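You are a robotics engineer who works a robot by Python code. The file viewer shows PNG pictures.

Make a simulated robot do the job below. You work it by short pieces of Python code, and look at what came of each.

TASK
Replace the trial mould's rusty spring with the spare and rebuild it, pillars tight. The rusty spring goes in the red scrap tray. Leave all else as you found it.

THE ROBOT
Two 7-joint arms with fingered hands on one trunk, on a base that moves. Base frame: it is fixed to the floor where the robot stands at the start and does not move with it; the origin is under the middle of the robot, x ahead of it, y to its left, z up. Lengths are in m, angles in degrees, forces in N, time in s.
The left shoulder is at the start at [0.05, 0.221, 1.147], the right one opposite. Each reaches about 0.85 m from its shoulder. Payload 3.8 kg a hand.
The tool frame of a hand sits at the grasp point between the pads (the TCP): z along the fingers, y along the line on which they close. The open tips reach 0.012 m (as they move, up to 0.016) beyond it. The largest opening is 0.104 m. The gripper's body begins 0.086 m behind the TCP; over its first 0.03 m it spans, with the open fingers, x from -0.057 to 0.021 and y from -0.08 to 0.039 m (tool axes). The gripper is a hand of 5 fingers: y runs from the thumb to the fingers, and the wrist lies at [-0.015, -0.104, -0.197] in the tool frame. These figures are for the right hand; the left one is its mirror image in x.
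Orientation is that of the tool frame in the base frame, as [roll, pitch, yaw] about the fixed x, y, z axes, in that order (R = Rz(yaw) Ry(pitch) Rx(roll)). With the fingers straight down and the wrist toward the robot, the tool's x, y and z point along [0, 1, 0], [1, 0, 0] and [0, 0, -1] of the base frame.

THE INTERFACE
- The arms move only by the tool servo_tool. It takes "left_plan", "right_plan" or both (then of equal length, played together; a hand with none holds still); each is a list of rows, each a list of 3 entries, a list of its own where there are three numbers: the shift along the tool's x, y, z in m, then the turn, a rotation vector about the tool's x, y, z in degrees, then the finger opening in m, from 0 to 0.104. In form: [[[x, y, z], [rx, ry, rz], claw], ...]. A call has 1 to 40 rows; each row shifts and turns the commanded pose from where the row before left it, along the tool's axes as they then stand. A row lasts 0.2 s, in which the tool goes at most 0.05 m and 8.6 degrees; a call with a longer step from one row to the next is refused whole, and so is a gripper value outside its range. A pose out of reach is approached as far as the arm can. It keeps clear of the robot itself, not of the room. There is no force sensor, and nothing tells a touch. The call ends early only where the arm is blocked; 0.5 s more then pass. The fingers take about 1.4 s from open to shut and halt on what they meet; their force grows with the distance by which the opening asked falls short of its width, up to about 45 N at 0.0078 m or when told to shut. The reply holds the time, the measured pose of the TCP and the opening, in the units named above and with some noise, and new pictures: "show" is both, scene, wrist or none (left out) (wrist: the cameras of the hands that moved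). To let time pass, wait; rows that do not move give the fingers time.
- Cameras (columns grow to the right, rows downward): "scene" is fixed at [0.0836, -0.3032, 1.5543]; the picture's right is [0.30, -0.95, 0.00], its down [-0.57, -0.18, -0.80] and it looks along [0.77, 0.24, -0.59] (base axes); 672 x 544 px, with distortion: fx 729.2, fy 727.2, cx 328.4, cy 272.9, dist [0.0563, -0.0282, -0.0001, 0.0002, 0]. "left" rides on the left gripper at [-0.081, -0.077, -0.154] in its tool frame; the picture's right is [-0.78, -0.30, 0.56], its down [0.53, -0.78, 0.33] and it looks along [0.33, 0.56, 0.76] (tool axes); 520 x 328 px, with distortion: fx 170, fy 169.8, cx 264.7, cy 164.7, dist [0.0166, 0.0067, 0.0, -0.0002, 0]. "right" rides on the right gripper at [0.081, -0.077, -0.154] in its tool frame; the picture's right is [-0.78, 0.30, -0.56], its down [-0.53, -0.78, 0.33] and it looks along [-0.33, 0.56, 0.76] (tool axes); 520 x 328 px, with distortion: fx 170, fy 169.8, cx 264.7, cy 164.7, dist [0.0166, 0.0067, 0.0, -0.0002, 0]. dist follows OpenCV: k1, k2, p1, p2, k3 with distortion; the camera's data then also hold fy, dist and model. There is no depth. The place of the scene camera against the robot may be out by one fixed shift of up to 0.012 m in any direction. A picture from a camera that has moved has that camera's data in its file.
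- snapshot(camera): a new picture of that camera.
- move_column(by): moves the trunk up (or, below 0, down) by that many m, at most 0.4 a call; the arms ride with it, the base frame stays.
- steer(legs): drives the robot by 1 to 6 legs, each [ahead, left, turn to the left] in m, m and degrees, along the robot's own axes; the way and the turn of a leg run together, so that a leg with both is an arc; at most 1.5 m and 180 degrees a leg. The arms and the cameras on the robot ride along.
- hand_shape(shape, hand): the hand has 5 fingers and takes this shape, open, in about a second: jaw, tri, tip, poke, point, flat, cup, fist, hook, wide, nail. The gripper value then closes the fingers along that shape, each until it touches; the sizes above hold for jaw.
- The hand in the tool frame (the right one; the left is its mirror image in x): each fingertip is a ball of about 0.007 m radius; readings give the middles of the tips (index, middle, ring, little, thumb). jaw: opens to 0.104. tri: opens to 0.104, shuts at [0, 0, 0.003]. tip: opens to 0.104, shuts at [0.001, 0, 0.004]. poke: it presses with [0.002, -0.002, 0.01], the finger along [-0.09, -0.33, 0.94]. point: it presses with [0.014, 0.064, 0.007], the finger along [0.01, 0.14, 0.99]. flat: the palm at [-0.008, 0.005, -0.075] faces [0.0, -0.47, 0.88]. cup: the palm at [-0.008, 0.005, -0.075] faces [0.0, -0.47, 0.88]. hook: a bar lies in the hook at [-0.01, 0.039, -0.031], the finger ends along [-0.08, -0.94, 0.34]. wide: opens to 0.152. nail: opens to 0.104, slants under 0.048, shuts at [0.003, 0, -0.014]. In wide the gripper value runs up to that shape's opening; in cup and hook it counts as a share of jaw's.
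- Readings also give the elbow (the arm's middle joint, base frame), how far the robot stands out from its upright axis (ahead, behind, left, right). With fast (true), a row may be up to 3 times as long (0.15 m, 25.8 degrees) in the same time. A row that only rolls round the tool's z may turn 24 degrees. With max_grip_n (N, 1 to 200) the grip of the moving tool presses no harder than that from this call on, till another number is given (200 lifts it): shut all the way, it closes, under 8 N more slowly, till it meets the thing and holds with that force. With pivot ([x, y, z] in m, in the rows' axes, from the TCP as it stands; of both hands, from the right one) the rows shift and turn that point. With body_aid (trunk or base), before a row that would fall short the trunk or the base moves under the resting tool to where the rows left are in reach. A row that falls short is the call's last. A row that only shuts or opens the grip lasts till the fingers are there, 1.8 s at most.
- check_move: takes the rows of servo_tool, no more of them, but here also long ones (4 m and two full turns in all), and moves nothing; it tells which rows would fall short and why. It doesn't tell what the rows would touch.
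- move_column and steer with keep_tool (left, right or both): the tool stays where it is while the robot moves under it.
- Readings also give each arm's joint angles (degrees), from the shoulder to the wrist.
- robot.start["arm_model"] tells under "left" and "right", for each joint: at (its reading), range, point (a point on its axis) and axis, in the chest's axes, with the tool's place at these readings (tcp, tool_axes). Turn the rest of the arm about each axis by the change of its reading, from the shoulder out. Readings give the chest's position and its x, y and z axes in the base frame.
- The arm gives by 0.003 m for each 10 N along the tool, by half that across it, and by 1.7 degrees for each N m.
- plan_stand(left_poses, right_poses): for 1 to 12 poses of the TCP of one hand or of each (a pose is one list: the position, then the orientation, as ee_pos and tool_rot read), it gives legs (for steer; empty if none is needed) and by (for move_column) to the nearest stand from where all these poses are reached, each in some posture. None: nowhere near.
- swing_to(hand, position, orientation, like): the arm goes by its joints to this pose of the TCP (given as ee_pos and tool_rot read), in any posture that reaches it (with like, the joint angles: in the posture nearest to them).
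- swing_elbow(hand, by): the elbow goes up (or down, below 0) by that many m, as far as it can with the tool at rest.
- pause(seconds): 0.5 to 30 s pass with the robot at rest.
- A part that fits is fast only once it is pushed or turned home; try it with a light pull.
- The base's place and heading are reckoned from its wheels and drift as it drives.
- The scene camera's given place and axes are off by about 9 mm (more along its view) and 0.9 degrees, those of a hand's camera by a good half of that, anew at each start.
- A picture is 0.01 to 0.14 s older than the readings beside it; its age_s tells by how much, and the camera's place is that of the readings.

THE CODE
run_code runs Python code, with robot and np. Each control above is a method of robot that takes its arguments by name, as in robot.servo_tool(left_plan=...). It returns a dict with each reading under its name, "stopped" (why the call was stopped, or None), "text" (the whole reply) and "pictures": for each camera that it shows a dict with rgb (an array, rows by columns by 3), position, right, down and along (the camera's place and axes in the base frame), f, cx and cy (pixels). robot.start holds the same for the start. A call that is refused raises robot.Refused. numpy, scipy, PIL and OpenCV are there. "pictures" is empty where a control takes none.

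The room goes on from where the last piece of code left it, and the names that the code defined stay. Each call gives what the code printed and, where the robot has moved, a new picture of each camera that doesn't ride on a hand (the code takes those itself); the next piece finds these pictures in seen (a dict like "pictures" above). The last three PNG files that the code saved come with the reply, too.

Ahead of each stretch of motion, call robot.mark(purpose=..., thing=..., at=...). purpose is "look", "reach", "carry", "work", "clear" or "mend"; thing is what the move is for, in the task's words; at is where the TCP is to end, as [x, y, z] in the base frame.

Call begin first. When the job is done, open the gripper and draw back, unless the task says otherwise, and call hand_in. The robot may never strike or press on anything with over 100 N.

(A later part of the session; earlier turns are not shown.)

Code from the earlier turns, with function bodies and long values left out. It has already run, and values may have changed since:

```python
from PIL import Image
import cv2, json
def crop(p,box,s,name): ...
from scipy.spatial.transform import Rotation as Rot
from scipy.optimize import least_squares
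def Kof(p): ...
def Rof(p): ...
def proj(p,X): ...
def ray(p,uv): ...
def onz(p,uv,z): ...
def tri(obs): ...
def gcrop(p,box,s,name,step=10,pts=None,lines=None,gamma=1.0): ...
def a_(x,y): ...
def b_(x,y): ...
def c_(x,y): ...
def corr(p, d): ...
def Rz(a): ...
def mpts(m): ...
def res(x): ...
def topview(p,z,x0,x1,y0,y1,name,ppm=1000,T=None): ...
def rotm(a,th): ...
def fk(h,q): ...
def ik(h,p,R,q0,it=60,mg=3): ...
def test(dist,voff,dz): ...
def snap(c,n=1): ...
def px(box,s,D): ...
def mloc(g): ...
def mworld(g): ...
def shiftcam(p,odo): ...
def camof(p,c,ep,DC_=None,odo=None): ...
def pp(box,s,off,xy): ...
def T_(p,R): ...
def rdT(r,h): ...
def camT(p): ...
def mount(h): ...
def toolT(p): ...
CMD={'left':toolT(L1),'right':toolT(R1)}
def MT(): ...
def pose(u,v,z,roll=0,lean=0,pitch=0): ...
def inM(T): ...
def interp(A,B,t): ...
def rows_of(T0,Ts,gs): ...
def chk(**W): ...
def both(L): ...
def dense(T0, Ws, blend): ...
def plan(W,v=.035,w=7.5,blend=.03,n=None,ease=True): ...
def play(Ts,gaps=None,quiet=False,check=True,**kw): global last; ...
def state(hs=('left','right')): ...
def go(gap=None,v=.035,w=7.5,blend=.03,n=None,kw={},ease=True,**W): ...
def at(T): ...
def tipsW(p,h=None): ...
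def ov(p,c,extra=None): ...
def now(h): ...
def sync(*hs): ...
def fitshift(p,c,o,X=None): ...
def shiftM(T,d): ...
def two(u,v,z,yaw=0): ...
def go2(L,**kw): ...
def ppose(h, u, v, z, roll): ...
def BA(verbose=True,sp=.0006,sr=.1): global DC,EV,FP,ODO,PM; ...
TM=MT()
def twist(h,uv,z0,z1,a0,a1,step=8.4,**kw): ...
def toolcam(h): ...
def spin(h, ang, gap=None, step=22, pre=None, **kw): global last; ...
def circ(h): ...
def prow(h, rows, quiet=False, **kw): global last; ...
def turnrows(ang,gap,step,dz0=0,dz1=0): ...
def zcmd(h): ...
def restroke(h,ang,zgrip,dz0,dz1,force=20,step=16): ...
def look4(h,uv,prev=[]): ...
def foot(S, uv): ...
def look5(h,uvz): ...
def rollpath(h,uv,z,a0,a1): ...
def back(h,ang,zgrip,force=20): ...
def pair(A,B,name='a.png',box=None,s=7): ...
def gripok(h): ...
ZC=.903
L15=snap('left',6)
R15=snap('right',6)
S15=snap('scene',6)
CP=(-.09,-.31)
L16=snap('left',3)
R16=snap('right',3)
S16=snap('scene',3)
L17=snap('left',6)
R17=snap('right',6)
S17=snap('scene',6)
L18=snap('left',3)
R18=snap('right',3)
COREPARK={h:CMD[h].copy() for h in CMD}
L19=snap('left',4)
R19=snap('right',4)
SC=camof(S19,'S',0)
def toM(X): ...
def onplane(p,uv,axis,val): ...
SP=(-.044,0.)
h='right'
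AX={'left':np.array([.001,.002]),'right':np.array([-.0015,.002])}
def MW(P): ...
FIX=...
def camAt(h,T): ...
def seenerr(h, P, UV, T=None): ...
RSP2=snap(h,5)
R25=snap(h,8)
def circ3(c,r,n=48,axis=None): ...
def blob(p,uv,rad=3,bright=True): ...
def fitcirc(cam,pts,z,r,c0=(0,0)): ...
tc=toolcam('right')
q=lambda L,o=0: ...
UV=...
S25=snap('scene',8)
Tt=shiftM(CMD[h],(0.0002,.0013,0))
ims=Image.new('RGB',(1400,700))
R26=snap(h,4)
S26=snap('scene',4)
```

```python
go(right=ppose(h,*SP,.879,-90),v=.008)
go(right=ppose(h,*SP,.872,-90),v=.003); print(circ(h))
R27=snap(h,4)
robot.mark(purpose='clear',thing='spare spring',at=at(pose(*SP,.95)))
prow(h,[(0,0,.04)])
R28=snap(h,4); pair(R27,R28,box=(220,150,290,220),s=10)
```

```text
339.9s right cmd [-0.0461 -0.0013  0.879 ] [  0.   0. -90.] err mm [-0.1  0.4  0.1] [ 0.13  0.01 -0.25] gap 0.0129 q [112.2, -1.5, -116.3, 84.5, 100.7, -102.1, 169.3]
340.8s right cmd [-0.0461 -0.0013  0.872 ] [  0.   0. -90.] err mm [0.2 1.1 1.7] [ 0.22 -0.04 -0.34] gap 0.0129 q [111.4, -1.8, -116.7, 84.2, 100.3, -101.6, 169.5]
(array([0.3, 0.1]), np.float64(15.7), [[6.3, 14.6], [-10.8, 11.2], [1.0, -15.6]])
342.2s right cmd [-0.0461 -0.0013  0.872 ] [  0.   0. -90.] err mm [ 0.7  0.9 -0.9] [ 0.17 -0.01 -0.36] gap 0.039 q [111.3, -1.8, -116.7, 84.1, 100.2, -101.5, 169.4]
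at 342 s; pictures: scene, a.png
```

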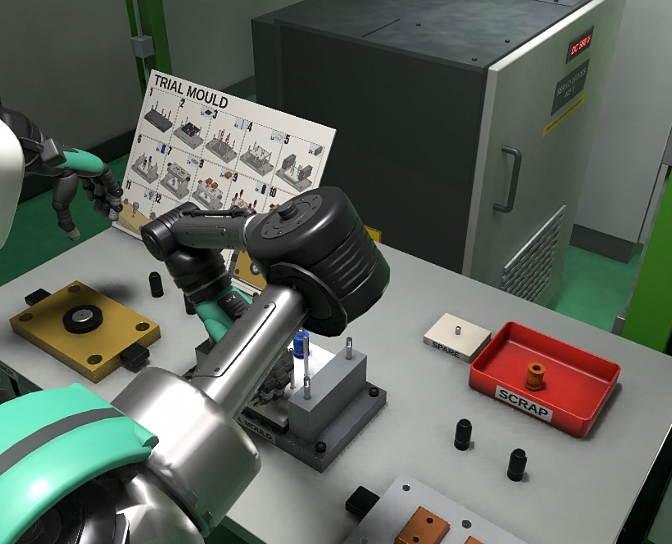

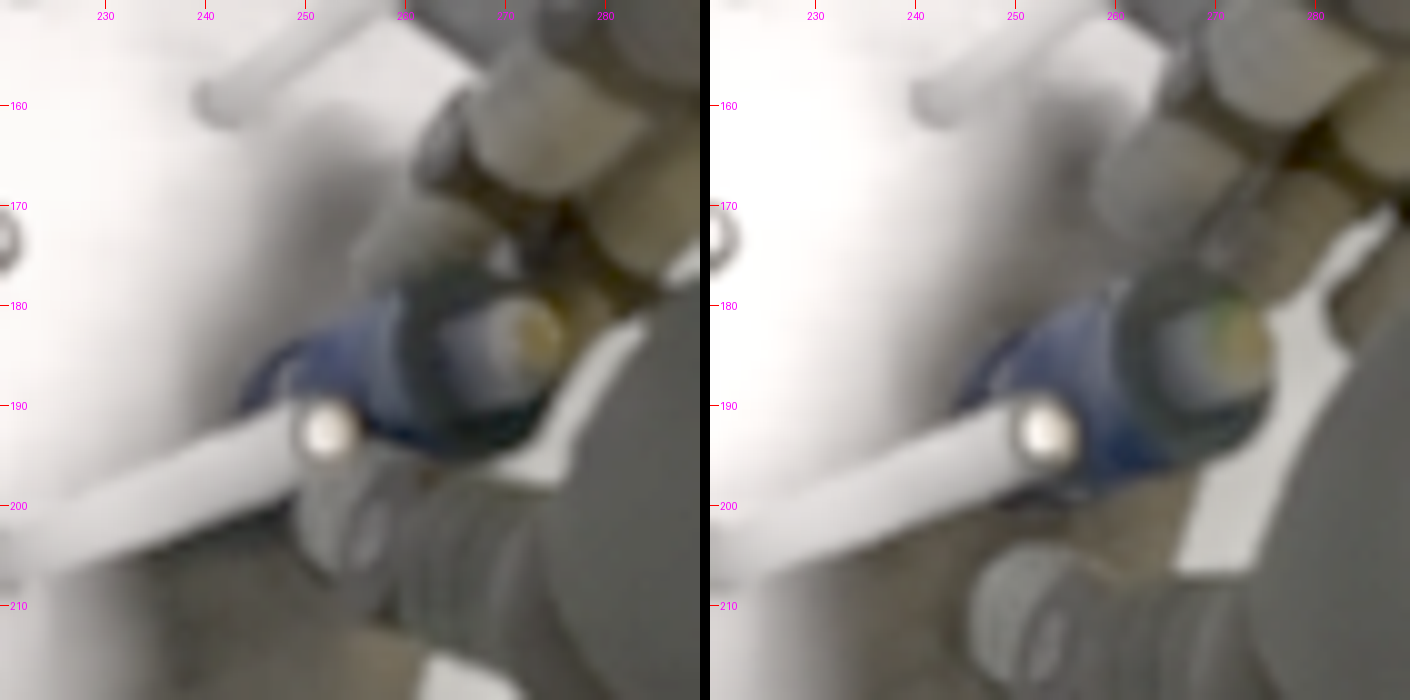

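```python
robot.mark(purpose='reach',thing='core plate (both lugs)',at=at(COREPARK['right']))
up=lambda T,dz: shiftM(T,(0,0,dz))
W=dict(right=[up(CMD['right'],.075),pose(-.05,-.04,.985,-80),pose(-.09,-.40,.985,-5),up(COREPARK['right'],.11),up(COREPARK['right'],.03)],
       left=[pose(-.035,.31,.985),pose(-.04,.28,.99),pose(-.09,-.15,.985),up(COREPARK['left'],.11),up(COREPARK['left'],.03)])
Ts=plan(W,v=.038,w=8,blend=.035); n=len(Ts['left']); print(n)
play(Ts,dict(left=.05,right=[.04]*4+[.05]*(n-4)))
S29=snap('scene',6); gcrop(S29,(195,285,375,425),7.5,'b.png',gamma=.8)
La=snap('left',2); Ra=snap('right',2)
im=Image.new('RGB',(1400,700))
im.paste(gcrop(La,(210,140,330,260),5.8,None,gamma=.6),(0,0)); im.paste(gcrop(Ra,(200,130,320,250),5.8,None,gamma=.6),(700,0)); im.save('a.png')
```

```text
21
346.7s right cmd [-0.09   -0.4235  0.8495] [ 0.  0. -0.] err mm [-4.6 -1.  -0.8] [-0.01  0.08 -0.43] gap 0.0487 q [122.8, 113.3, -127.7, 124.6, 61.6, -48.1, 20.4]
346.7s left cmd [-0.09   -0.1965  0.8495] [ 0.  0. -0.] err mm [2.9 0.3 1.7] [ 0.   -0.1   0.37] gap 0.0504 q [80.5, -8.8, -93.5, 89.9, 36.1, -95.7, 98.8]
at 347 s; pictures: scene, b.png, a.png
```

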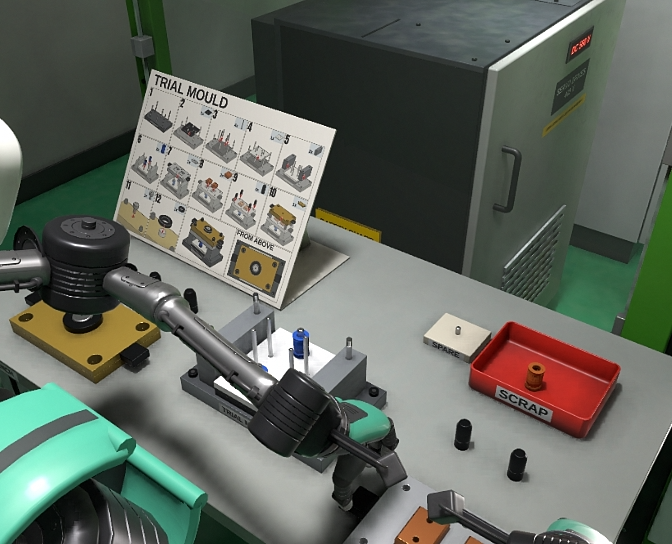

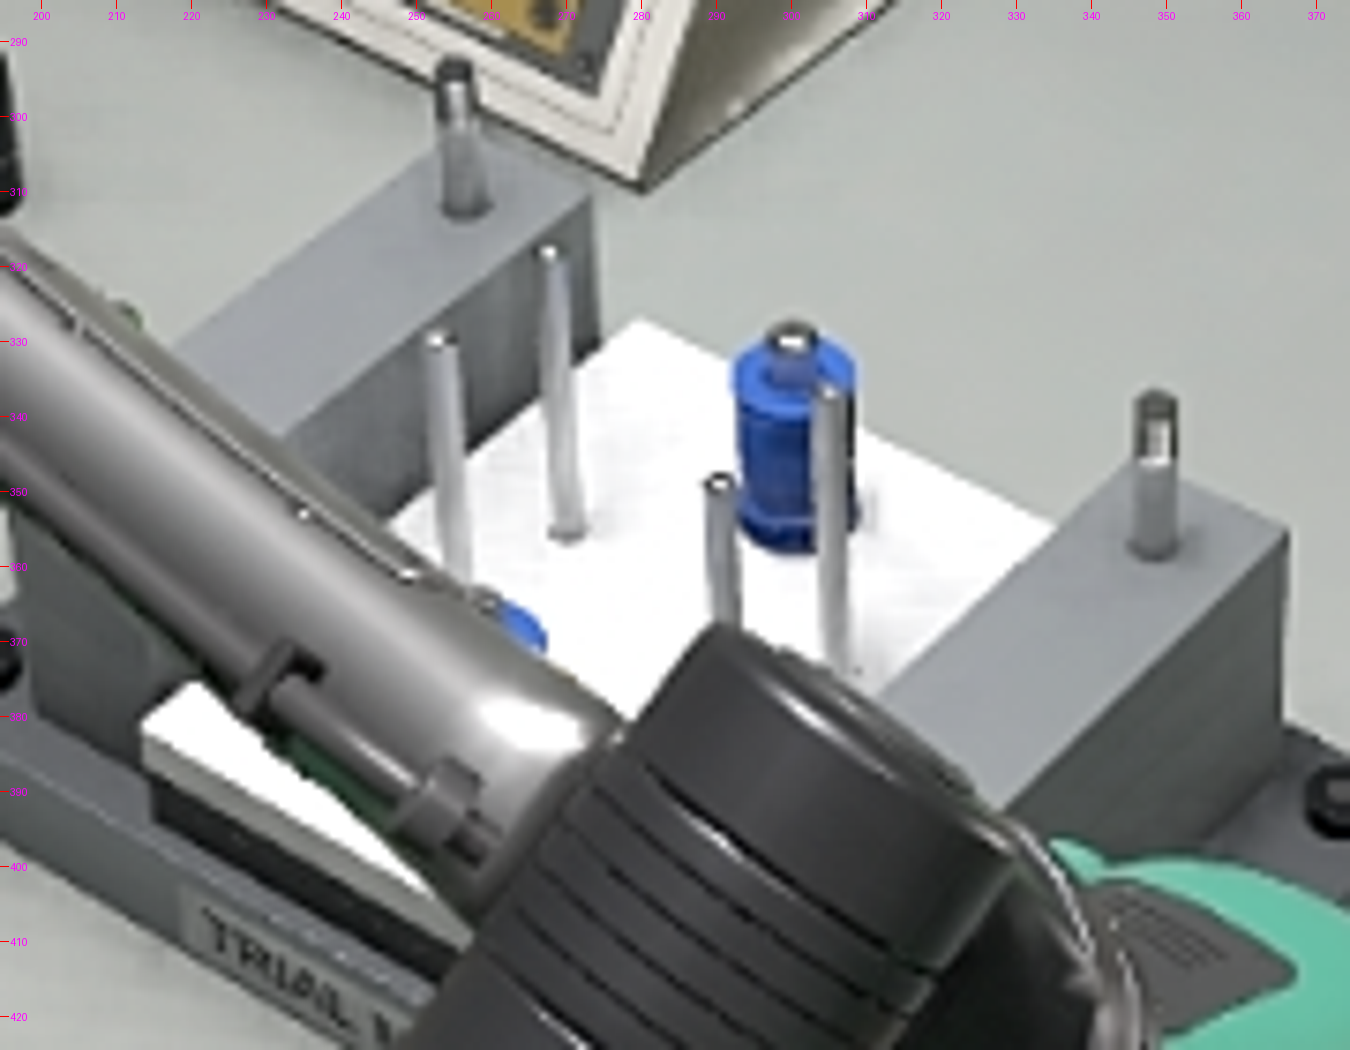

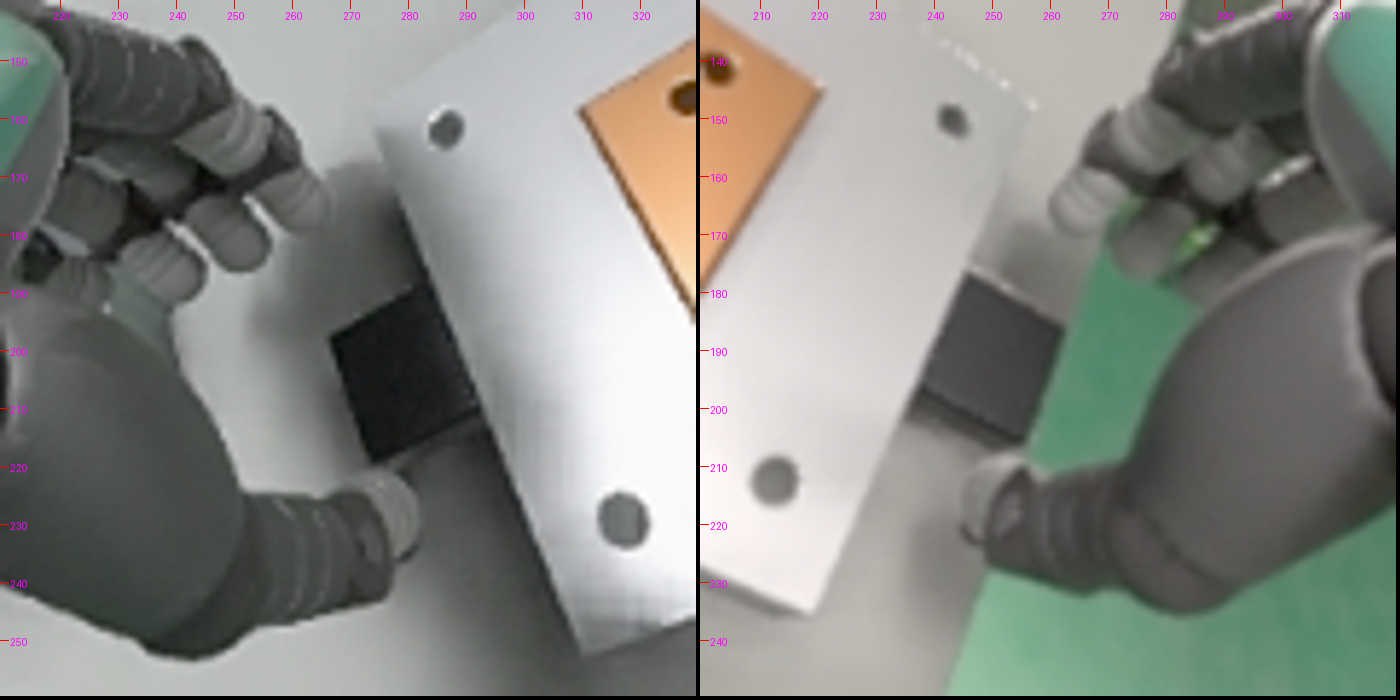

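```python
go(left=up(COREPARK['left'],.0005),right=shiftM(COREPARK['right'],(.001,0,.0005)),v=.012)
La=snap('left',3); Ra=snap('right',3)
def quad(a,b,c,d,name='a.png'):
    im=Image.new('RGB',(1400,1400))
    for i,p in enumerate((a,b,c,d)): im.paste(gcrop(p,(210,140,330,260) if p['cam']=='left' else (200,130,320,250),5.8,None,gamma=.6),(700*(i%2),700*(i//2)))
    im.save(name)
quad(L19,R19,La,Ra)
HL={'left':[(303,225),(272.3,152.3)],'right':[(224,211),(254.5,142.3)]}
def holes(p): return np.array([blob(p,blob(p,a,7,False),7,False) for a in HL[p['cam']]])
for p in(L15,L17,L18,L19,La,R17,R18,R19,Ra): print(p['cam'],np.round(holes(p),1).tolist())
```

```text
347.8s left cmd [-0.09   -0.1965  0.82  ] [ 0.  0. -0.] err mm [ 3.2 -0.1  1.5] [ 0.05 -0.01  0.34] gap 0.0504 q [76.1, -9.1, -94.4, 87.7, 31.6, -94.2, 98.2]
347.8s right cmd [-0.089  -0.4235  0.82  ] [ 0.  0. -0.] err mm [-1.9  0.7  0.5] [-0.05 -0.04 -0.44] gap 0.0487 q [113.6, 108.7, -126.1, 122.5, 57.9, -40.2, 26.2]
left [[304.1, 226.5], [269.8, 150.3]]
left [[303.0, 225.6], [272.3, 152.6]]
left [[302.1, 227.1], [272.3, 152.9]]
left [[303.2, 228.1], [273.0, 154.2]]
left [[304.9, 227.8], [274.3, 154.1]]
right [[224.0, 211.1], [254.4, 142.5]]
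right [[223.7, 210.6], [255.2, 142.6]]
right [[225.1, 209.6], [256.2, 141.7]]
right [[223.8, 211.3], [254.9, 142.9]]
at 348 s; pictures: scene, a.png
```

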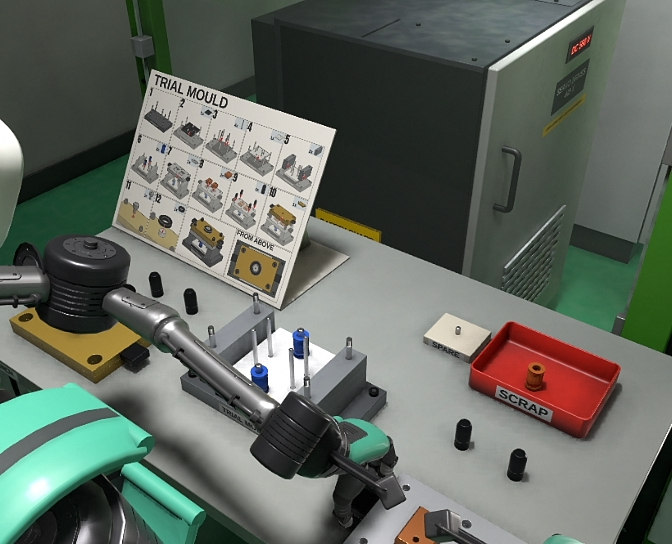

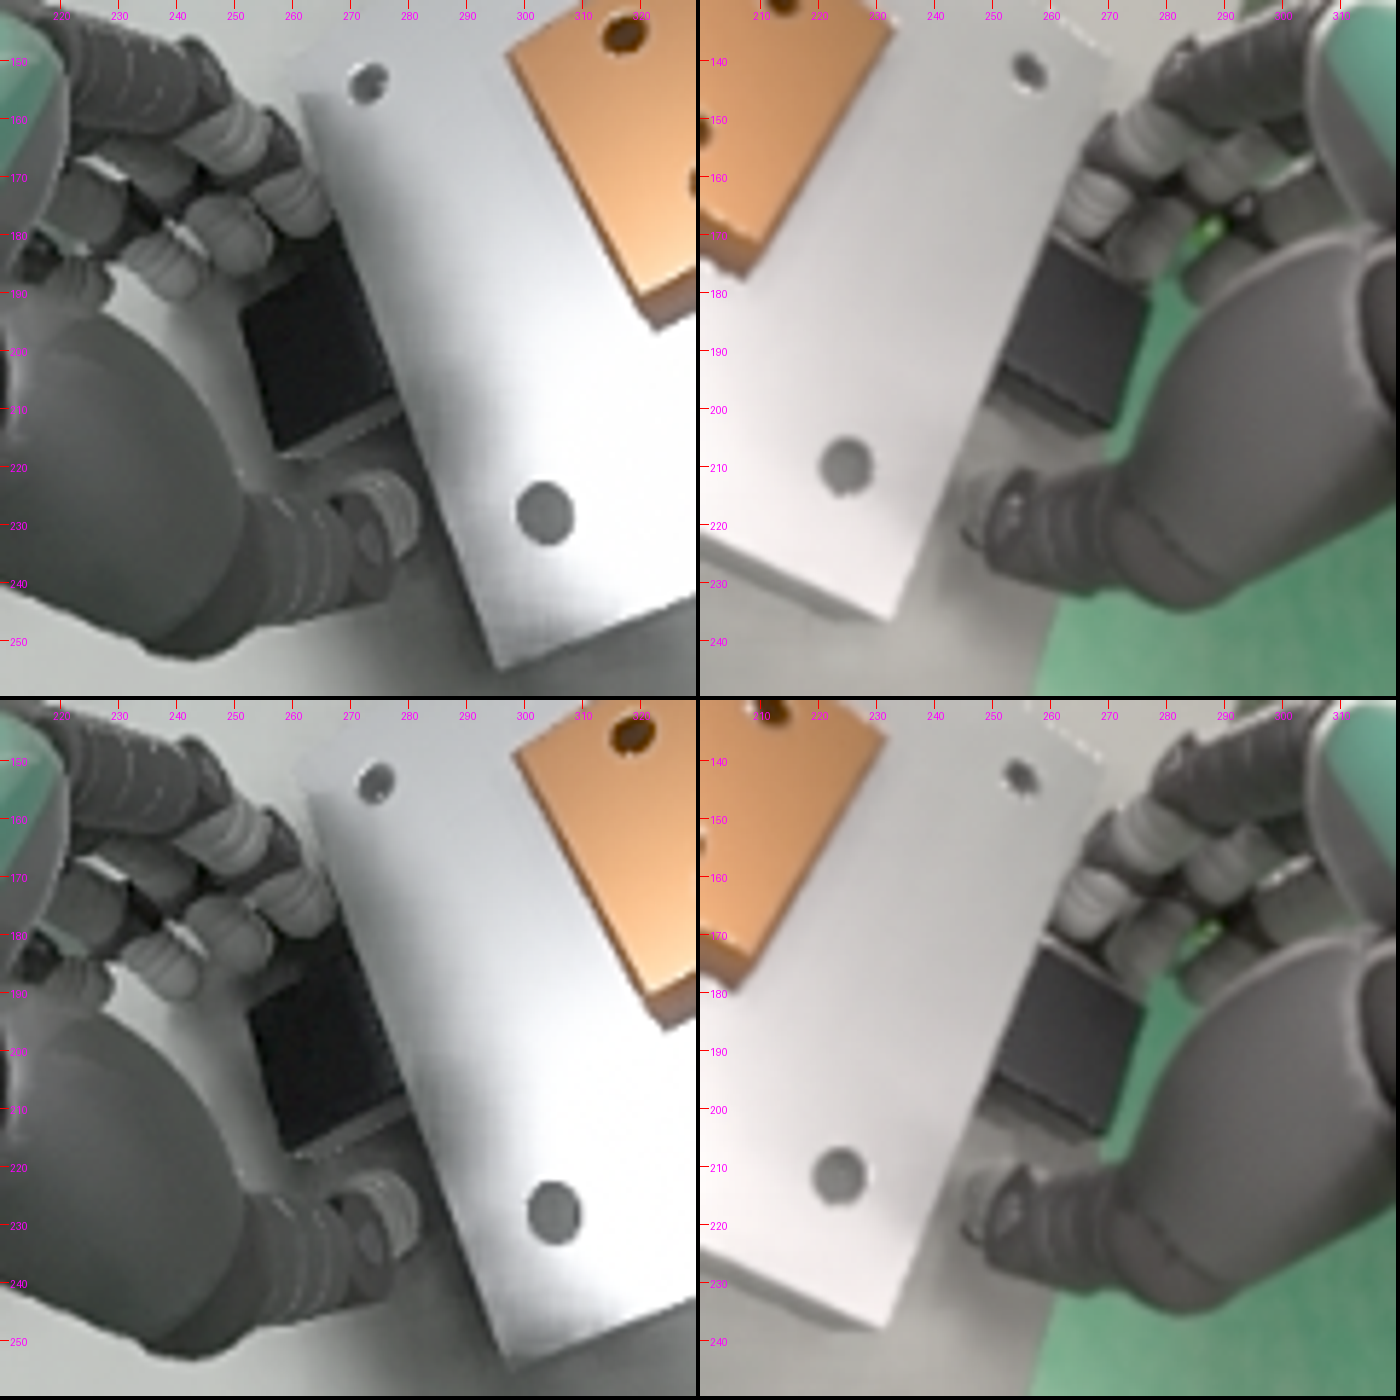

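```python
play({h:[shiftM(CMD[h],(-.0005,-.0005 if h=='left' else 0,0))] for h in CMD},dict(left=0,right=0),max_grip_n=45)
print(last['left_fingertips'],last['right_fingertips'])
robot.mark(purpose='carry',thing='core plate, back onto the studs',at=at(pose(0,-.1135,ZC)))
go2([(CP[0],CP[1],.83)],v=.006)
La=snap('left',2); Ra=snap('right',2); print(np.round(holes(La),1).tolist(),np.round(holes(Ra),1).tolist())
assert np.abs(holes(La)-holes(L17)).max()<3.5 and np.abs(holes(Ra)-holes(R17)).max()<3.5
go2([(CP[0],CP[1],.972),(-.0012,0,.972),(-.0012,0,ZC+.046)],v=.026,blend=.03)
L30=snap('left',6); R30=snap('right',6); S30=snap('scene',8)
print(np.round(holes(L30),1).tolist(),np.round(holes(R30),1).tolist())
quad(L17,R17,L30,R30)
gcrop(S30,(170,250,400,440),6,'c.png',gamma=.7)
```

```text
349.5s left cmd [-0.0905 -0.197   0.82  ] [ 0.  0. -0.] err mm [1.2 1.6 0.8] [ 0.1  -0.2   0.31] gap 0.0208 q [76.0, -9.1, -94.6, 87.9, 31.5, -94.4, 98.4]
349.5s right cmd [-0.0895 -0.4235  0.82  ] [ 0.  0. -0.] err mm [-2.4  0.4 -0. ] [-0.   -0.11 -0.49] gap 0.0233 q [113.6, 108.9, -126.2, 122.6, 57.7, -40.1, 26.2]
[[-0.005, 0.0214, 0.0046], [0.0105, 0.0222, 0.0039], [0.027, 0.0148, 0.0013], [0.0427, 0.0164, -0.0131], [0.0003, -0.0191, 0.0021]] [[0.0081, 0.0231, 0.0043], [-0.011, 0.0224, 0.0041], [-0.0276, 0.0176, -0.0003], [-0.0426, 0.019, -0.0124], [0.001, -0.0173, 0.0015]]
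350.5s left cmd [-0.09   -0.1965  0.83  ] [ 0.  0. -0.] err mm [ 3.7  0.4 -2.4] [0.21 0.03 0.33] gap 0.0191 q [76.5, -8.8, -93.7, 88.5, 32.0, -95.1, 97.8]
350.5s right cmd [-0.09   -0.4235  0.83  ] [ 0.  0. -0.] err mm [-1.2 -0.  -3.6] [ 0.03  0.17 -0.71] gap 0.022 q [113.5, 109.3, -124.6, 123.3, 58.7, -41.8, 25.9]
[[303.2, 226.1], [274.2, 153.2]] [[223.6, 208.7], [254.1, 141.4]]
355.7s left cmd [-0.0012  0.1135  0.949 ] [ 0.  0. -0.] err mm [1.5 0.7 0. ] [-0.14  0.08  0.23] gap 0.0192 q [96.8, 52.3, -88.3, 125.3, 53.8, -81.2, 76.5]
355.7s right cmd [-0.0012 -0.1135  0.949 ] [ 0.  0. -0.] err mm [-1.9 -0.4 -0.8] [-0.12  0.19 -0.32] gap 0.0215 q [114.2, 50.4, -106.2, 124.9, 59.3, -72.3, 80.9]
[[303.0, 225.9], [273.6, 153.5]] [[223.1, 209.1], [253.8, 141.9]]
at 356 s; pictures: scene, a.png, c.png
```

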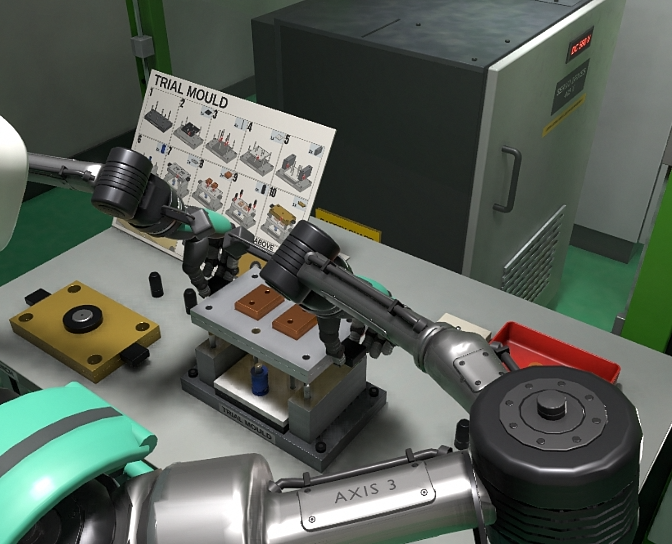

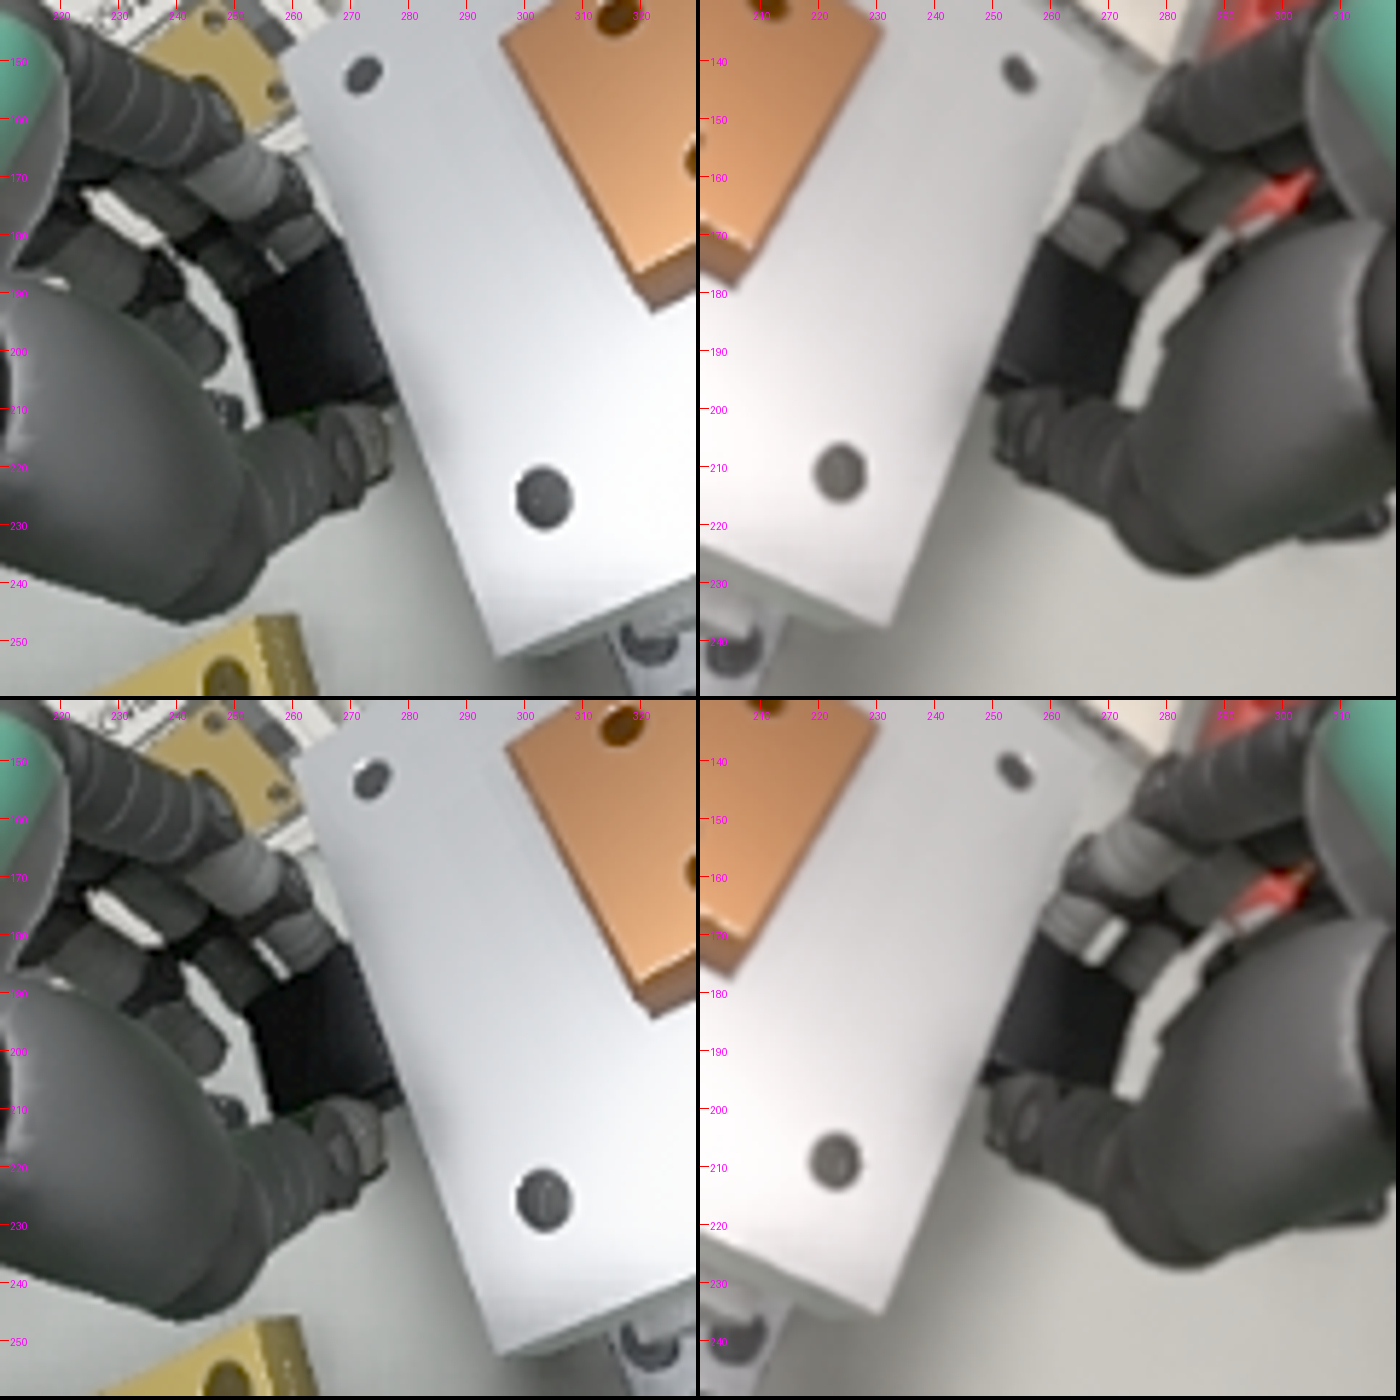

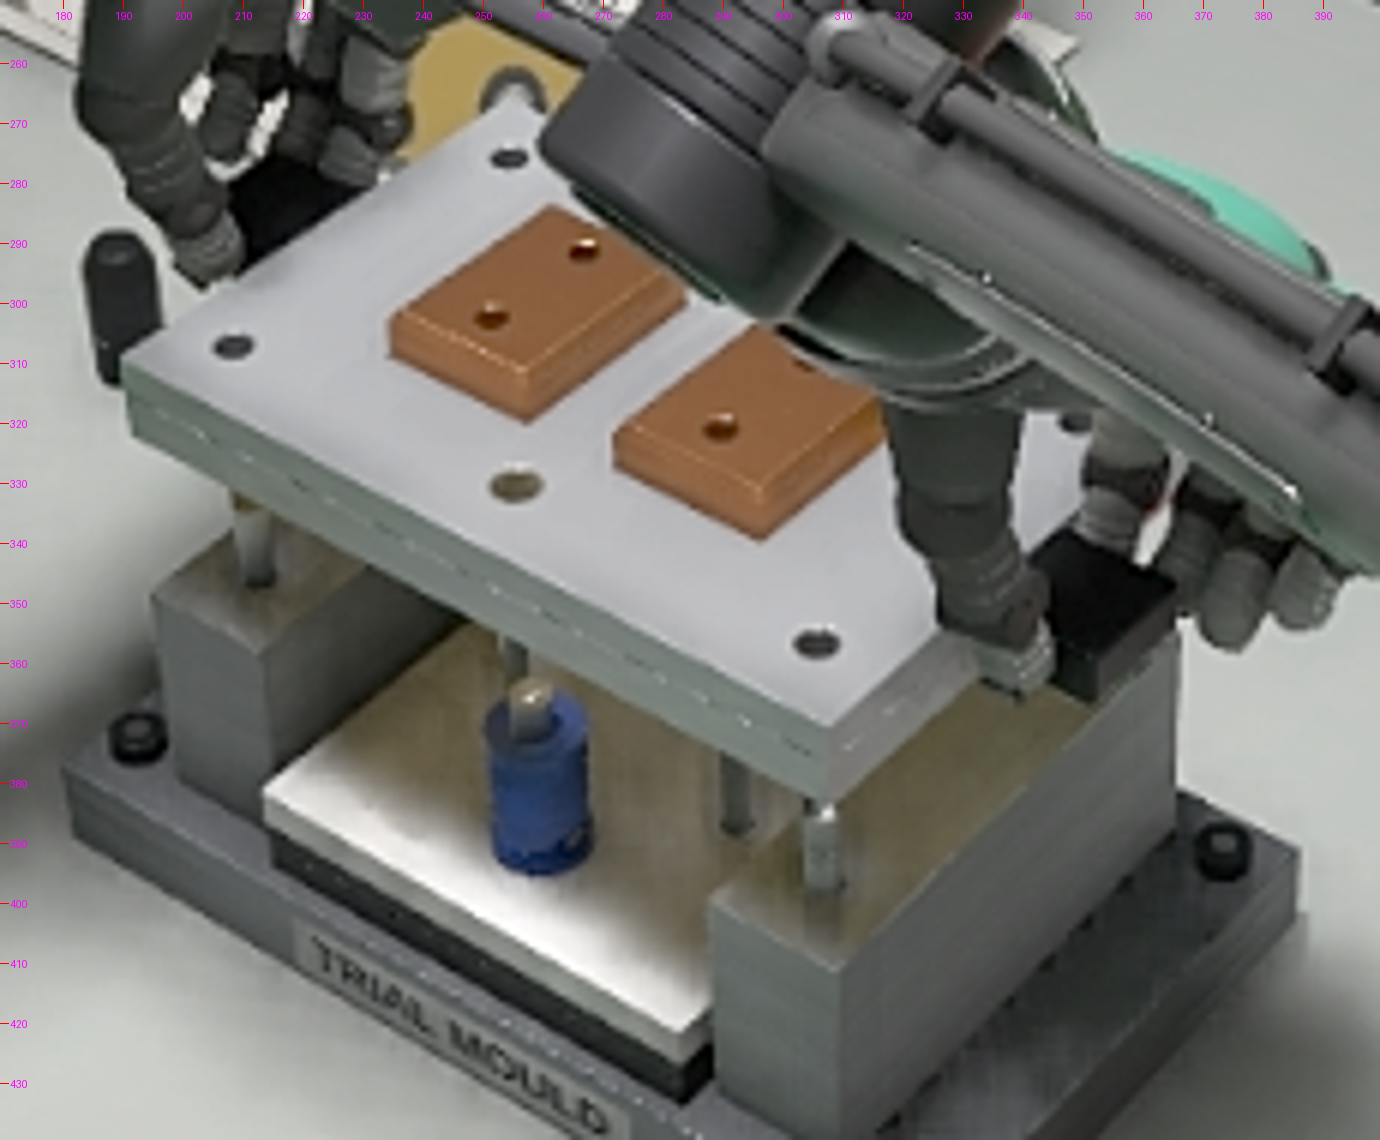

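```python
ZT=.9074
CH={'FL':(-.0448,.0807,0),'BL':(.0448,.0807,0),'FR':(-.0448,-.0807,0),'BR':(.0448,-.0807,0),'F':(-.044,0,0),'B':(.044,0,0),
    'eFL':(-.015,.032,.0115),'eBL':(.015,.032,.0115),'eFR':(-.015,-.032,.0115),'eBR':(.015,-.032,.0115)}
def hole(p,uv,rad):
    # centre of a dark hole: outline by half-level threshold, filled
    for it in range(2):
        u,v=int(round(uv[0])),int(round(uv[1]))
        if u-rad<0 or v-rad<0 or u+rad>=p['f32'].shape[1]: return None
        w=p['f32'][v-rad:v+rad+1,u-rad:u+rad+1].mean(2); W=cv2.resize(w,None,fx=8,fy=8,interpolation=cv2.INTER_CUBIC)
        bg=np.median(np.r_[w[0],w[-1],w[:,0],w[:,-1]]); m=(W<(bg+np.percentile(w,4))/2).astype(np.uint8)
        n,lab,st,ce=cv2.connectedComponentsWithStats(m)
        if n<2: return None
        k=1+np.argmin(np.linalg.norm(ce[1:]-W.shape[0]/2,axis=1)-.3*np.sqrt(st[1:,4]))
        hull=cv2.convexHull(np.argwhere(lab==k)[:,::-1].astype(np.int32)); M=cv2.moments(hull)
        uv=np.array([u-rad+(M['m10']/M['m00']+.5)/8-.5,v-rad+(M['m01']/M['m00']+.5)/8-.5])
    return uv
def plateT(x): return T_(x[:3],Rot.from_rotvec(x[3:6]).as_matrix())
USE={'scene':['FL','BL','FR','F','eFL','eBL','eFR'],'left':['FL','BL','BR','F','B','eFL','eBL','eFR','eBR'],'right':['FR','BR','BL','F','B','eFL','eBL','eFR','eBR']}
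def detect(S,L,R,z,Ts,feat=CH,use=USE):
    out={}
    for p in(S,L,R):
        c=p['cam']; cam=SC if c=='scene' else camAt(c,Ts[c]); o={}
        for k in use[c]:
            uv=proj(cam,MW(np.array(feat[k])+[0,0,z]))[0]
            if feat is CH: rad=6 if c=='scene' else (13 if k=='F' else 9)
            else: rad=11 if c=='scene' else 18
            a=hole(p,uv,rad)
            if a is not None: o[k]=a
        out[c]=o
    return out
T17=two(-.0012,0,ZC+.046); T16=two(-.0012,0,ZC+.018)
D17=detect(S17,L17,R17,ZT+.046,T17); D30=detect(S30,L30,R30,ZT+.046,T17); D16=detect(S16,L16,R16,ZT+.018,T16)
for c in D17: print(c,{k:np.round(D30[c][k]-D17[c][k],2).tolist() for k in D17[c] if k in D30[c]})
def fitS(D,z,feat=CH):
    ks=list(D['scene']); P=np.array([feat[k] for k in ks]); UV=np.array([D['scene'][k] for k in ks])
    f=lambda x:np.r_[(proj(SC,MW(P@Rz(x[2]).T+[x[0],x[1],z]))-UV).ravel()]
    s=least_squares(f,[0,0,0],x_scale=[.001,.001,.1]); return np.round(s.x*[1000,1000,1],2),np.round(s.fun,1)
print(fitS(D16,ZT+.018));print(fitS(D17,ZT+.046));print(fitS(D30,ZT+.046))
gcrop(L30,(200,0,520,300),4,'a.png',gamma=.7,pts=list(D30['left'].values()))
gcrop(R30,(0,0,320,300),4,'b.png',gamma=.7,pts=list(D30['right'].values()))
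```

```text
scene {'FL': [0.37, 0.79], 'BL': [0.92, 1.56], 'FR': [-1.15, 0.17], 'F': [-0.35, 0.42], 'eFL': [0.16, 0.81], 'eBL': [0.37, 1.05], 'eFR': [-0.53, 0.48]}
left {'FL': [0.02, 0.39], 'BL': [1.55, 0.88], 'BR': [2.11, 1.82], 'F': [-0.86, 2.39], 'B': [1.12, 1.72], 'eFL': [-0.02, 1.9], 'eBL': [0.63, 1.72], 'eFR': [-0.2, 3.04], 'eBR': [0.68, 2.44]}
right {'FR': [-0.84, -2.05], 'BR': [-0.68, -0.55], 'BL': [2.47, 2.85], 'F': [0.65, -1.82], 'B': [-0.11, 0.22], 'eFL': [1.39, -0.16], 'eBL': [0.68, 0.65], 'eFR': [-0.66, -1.34], 'eBR': [-0.68, -0.69]}
(array([ 0.54, -0.78, -0.17]), array([ 0.6, -0.2,  0.7, -0.6, -0. , -0.4,  0.2, -0.3,  0.2, -0.3, -1.9,  2.4,  0.2, -0.3]))
(array([ 0.06, -0.88,  0.27]), array([ 0.1,  0.4,  0.3, -0.2, -0.1, -0.3, -0. ,  0.1, -0.1,  0.2, -0.1, -0. , -0.1, -0. ]))
(array([-1.18, -1.91, -0.34]), array([-0.2, -0.1,  0. , -1.3,  0.4,  0.7, -0. ,  0.4, -0.2, -0. , -0.2, -0.4,  0.2,  0.4]))
at 356 s; pictures: a.png, b.png
```

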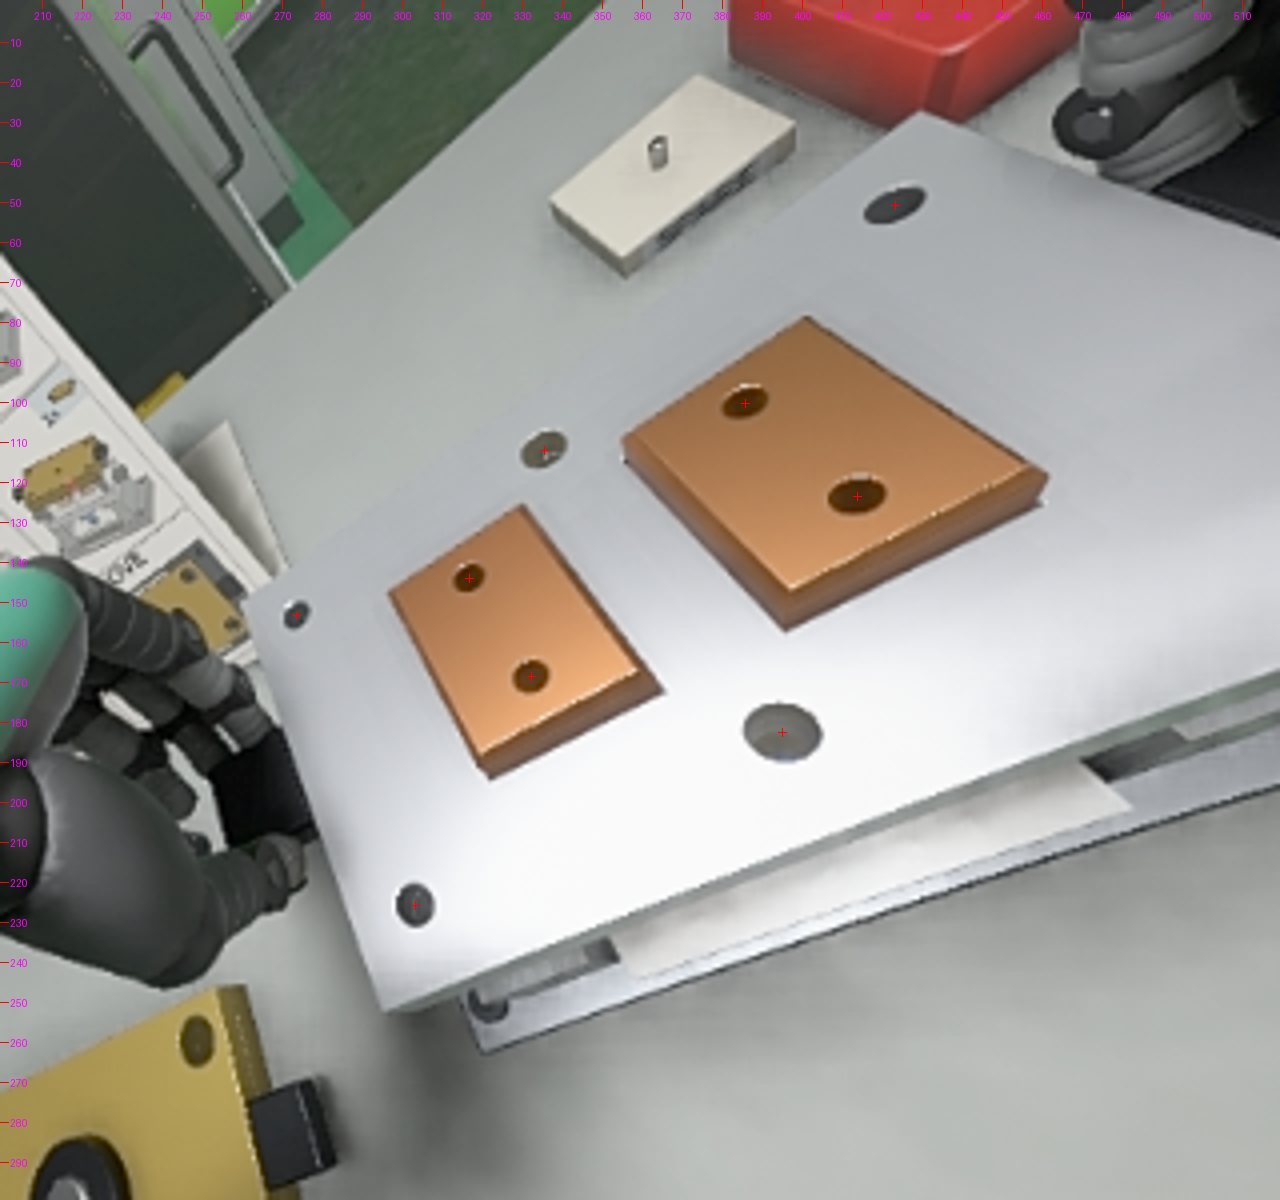

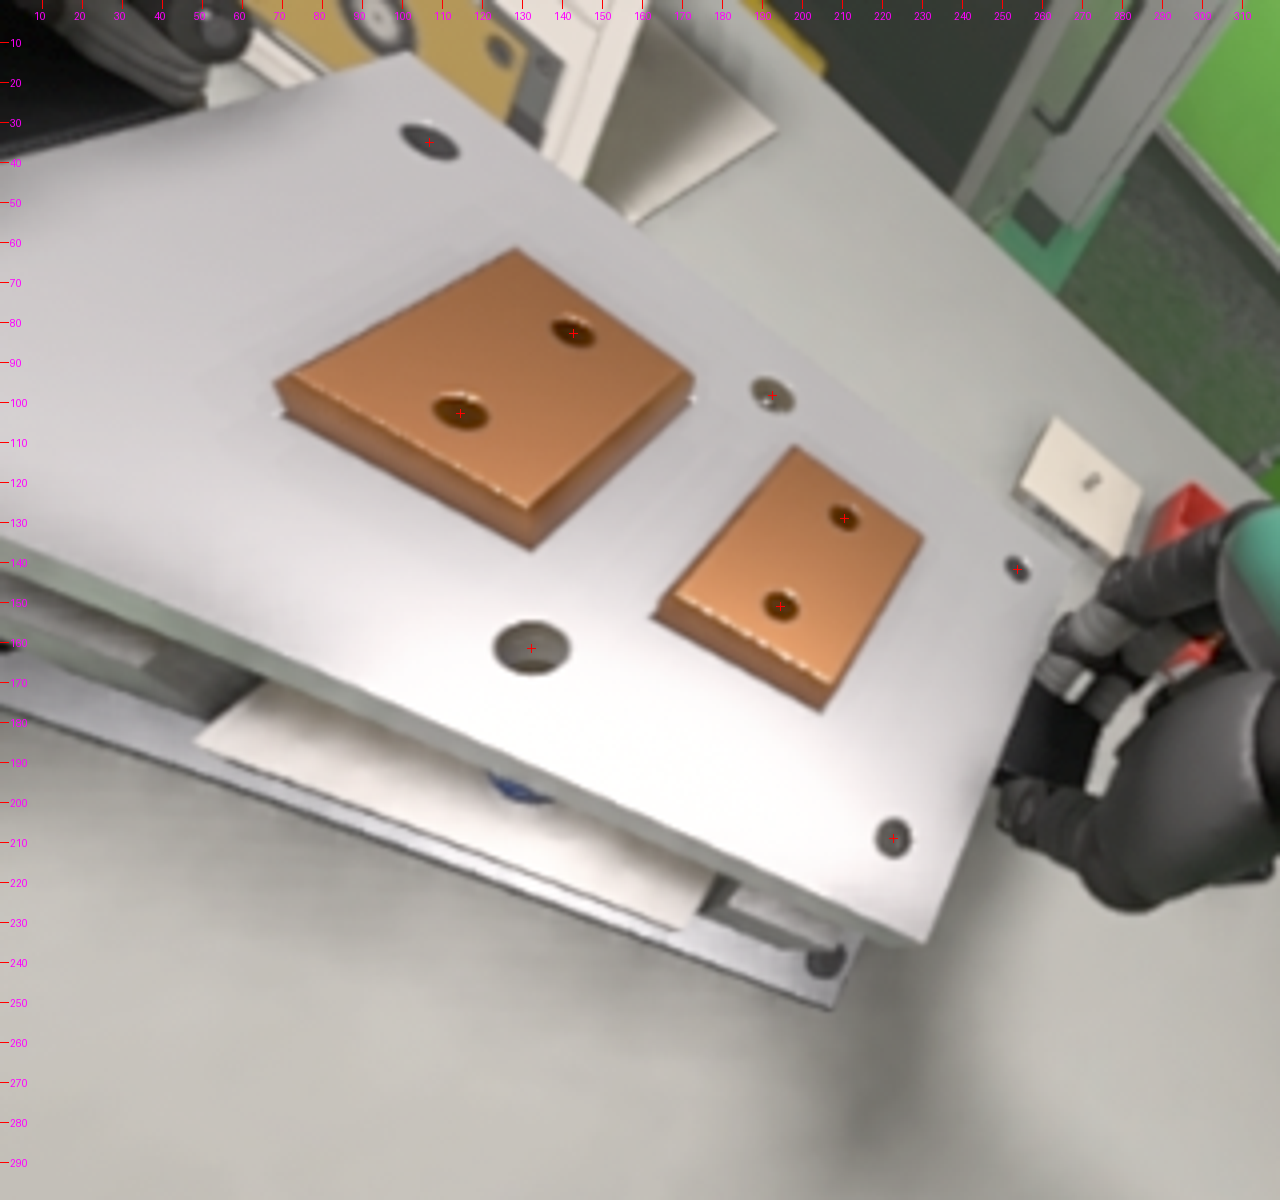

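```python
def gray(p): return np.clip(p['f32'].mean(2),0,255).astype(np.float32)
def track(pa,pb,uva,uvb,rad=6):
    A=gray(pa);B=gray(pb); t=cv2.getRectSubPix(A,(2*rad+1,2*rad+1),tuple(map(float,uva)))
    def f(d):
        w=cv2.getRectSubPix(B,(2*rad+1,2*rad+1),(float(uvb[0]+d[0]),float(uvb[1]+d[1]))); 
        return (((w-w.mean())/w.std())-(t-t.mean())/t.std()).ravel()
    best=min(((np.sum(f((a,b))**2),a,b) for a in range(-4,5) for b in range(-4,5)))
    s=least_squares(lambda d:f(d-10),np.array(best[1:],float)+10,diff_step=.02); return uvb+s.x-10,np.mean(s.fun**2)
# fixed points, picked in the present pictures with the height of their plane
STAT={'left':[((200,0),(484,1053),.825),((200,0),(488,1006),.8325),((200,0),(1131,807),.849),((200,0),(626,258),.8148),((200,0),(551,203),.8148),((200,0),(698,75),.8148),((200,0),(796,124),.8148),((200,0),(228,422),.803),((200,0),(198,1040),.828),((200,0),(335,1165),.827),((200,0),(245,986),.828),((200,0),(232,625),.84),((200,0),(186,578),.88),((200,0),(60,392),.93),((200,0),(228,175),.6)],
      'right':[((0,0),(834,1010),.825),((0,0),(825,960),.8325),((0,0),(197,741),.849),((0,0),(1056,416),.8148),((0,0),(1014,487),.8148),((0,0),(1091,482),.82),((0,0),(778,130),.803),((0,0),(499,50),.83),((0,0),(1193,485),.845),((0,0),(1058,128),.6),((0,0),(823,65),.75)]}
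ST3={c:[onplane(camAt(c,T17[c]),pp(b,4,(0,0),a),2,z) for b,a,z in STAT[c]] for c in STAT}
def dT(T,x): 
    A=T.copy(); A[:3,3]=A[:3,3]+TM[:3,:3]@x[:3]; A[:3,:3]=TM[:3,:3]@Rot.from_rotvec(x[3:6]).as_matrix()@TM[:3,:3].T@A[:3,:3]; return A
def solve(S,L,R,dz,Ts,D,ref,Dref,feat=CH,z0=ZT,zref=.046,Tref=None,ST=None,verbose=False):
    # pose of the plate against the reference pictures (after taking out the nominal lift)
    Tref=Tref or T17; ST=ST or ST3; obs={}
    for p,pr in((L,ref[1]),(R,ref[2])):
        c=p['cam']; obs[c]=[]
        for X in ST[c]:
            a=proj(camAt(c,Tref[c]),MW(X))[0]; b=proj(camAt(c,Ts[c]),MW(X))[0]
            if min(b)<8 or min(a)<8: continue
            uv,e=track(pr,p,a,b)
            if e<.25: obs[c].append((X,uv))
    bias={c:{k:Dref[c][k]-proj(SC if c=='scene' else camAt(c,Tref[c]),MW(np.array(feat[k])+[0,0,z0+zref]))[0] for k in Dref[c]} for c in Dref}
    def f(x):
        r=[]; Pm=plateT(x[:6]); cams={'scene':SC,'left':camAt('left',dT(Ts['left'],x[6:12])),'right':camAt('right',dT(Ts['right'],x[12:18]))}
        for c in D:
            ks=[k for k in D[c] if k in bias[c]]; P=np.array([feat[k] for k in ks])@Pm[:3,:3].T+Pm[:3,3]+[0,0,z0+dz]
            r+=list(((proj(cams[c],MW(P))+np.array([bias[c][k]-D[c][k] for k in ks]))/(.12 if c=='scene' else .2)).ravel())
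        for c in obs: r+=list(((proj(cams[c],MW([a for a,b in obs[c]]))-np.array([b for a,b in obs[c]]))/.25).ravel())
        for o in(6,12): r+=list(x[o:o+3]/.002)+list(x[o+3:o+6]/np.radians(.4))
        return np.array(r)
    s=least_squares(f,np.zeros(18),x_scale=1e-3,loss='cauchy',f_scale=2); sc=np.array([1000]*3+[57.3]*3)
    sd=np.sqrt(np.diag(np.linalg.inv(s.jac.T@s.jac)))
    print('plate',np.round(s.x[:6]*sc,2),'sd',np.round(sd[:6]*sc,2),'L',np.round(s.x[6:12]*sc,1),'R',np.round(s.x[12:]*sc,1),{c:len(o) for c,o in obs.items()},'med',np.round(np.median(np.abs(s.fun)),2))
    return s.x
ref=(S30,L30,R30)
T15=two(-.0012,0,ZC); D15=detect(S15,L15,R15,ZT,T15)
for c in D15:
    for k in('FL','BL','FR','BR'): D15[c].pop(k,None)
D16['scene'].pop('eBL',None); D15['scene'].pop('eBL',None)
x17=solve(S17,L17,R17,.046,T17,D17,ref,D30)
x16=solve(S16,L16,R16,.018,T16,D16,ref,D30)
x15=solve(S15,L15,R15,0,T15,D15,ref,D30)
print('absolute in-hand');
for c,D in(('left',D30),('right',D30),('left',D17),('right',D17)):
    ks=list(D[c]); P=np.array([CH[k] for k in ks]); UV=np.array([D[c][k] for k in ks])
    s=least_squares(lambda x:(proj(camAt(c,T17[c]),MW(P@plateT(x)[:3,:3].T+x[:3]+[0,0,ZT+.046]))-UV).ravel(),np.zeros(6),x_scale=1e-3,loss='cauchy',f_scale=.5); print(c,np.round(s.x*([1000]*3+[57.3]*3),2),s.fun.std().round(2))
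```

```text
plate [-0.12 -0.24  1.56  0.88 -0.34  0.81] sd [0.11 0.11 0.12 0.06 0.1  0.04] L [-1.   0.2 -0.5 -0.   0.  -0. ] R [ 3.   0.6 -1.3  0.1 -0.1  0.5] {'left': 14, 'right': 10} med 0.29
plate [-0.83 -0.76  2.2   0.56 -0.35  0.45] sd [0.12 0.11 0.13 0.08 0.13 0.04] L [-0.8  0.5 -0.6 -0.   0.1  0.2] R [ 1.7  0.1 -0.1 -0.1  0.   0.4] {'left': 11, 'right': 8} med 0.43
plate [-1.13 -0.18  3.21  0.32 -1.18  0.33] sd [0.14 0.14 0.17 0.2  0.19 0.08] L [-0.4  0.9 -0.6 -0.1 -0.   0.1] R [ 1.3 -0.2  0.8 -0.5 -0.3  0.3] {'left': 10, 'right': 8} med 0.37
absolute in-hand
left [-0.17  0.65 -3.99 -0.28  1.39 -0.45] 0.06
right [ 2.04  0.72 -3.45 -0.26  1.25 -0.04] 0.07
left [ 0.77  0.14 -1.97  0.63  1.08  0.44] 0.08
right [-0.1  -0.13 -0.57  0.56  1.08  0.28] 0.09
at 356 s; pictures: none, as the robot has not moved
```

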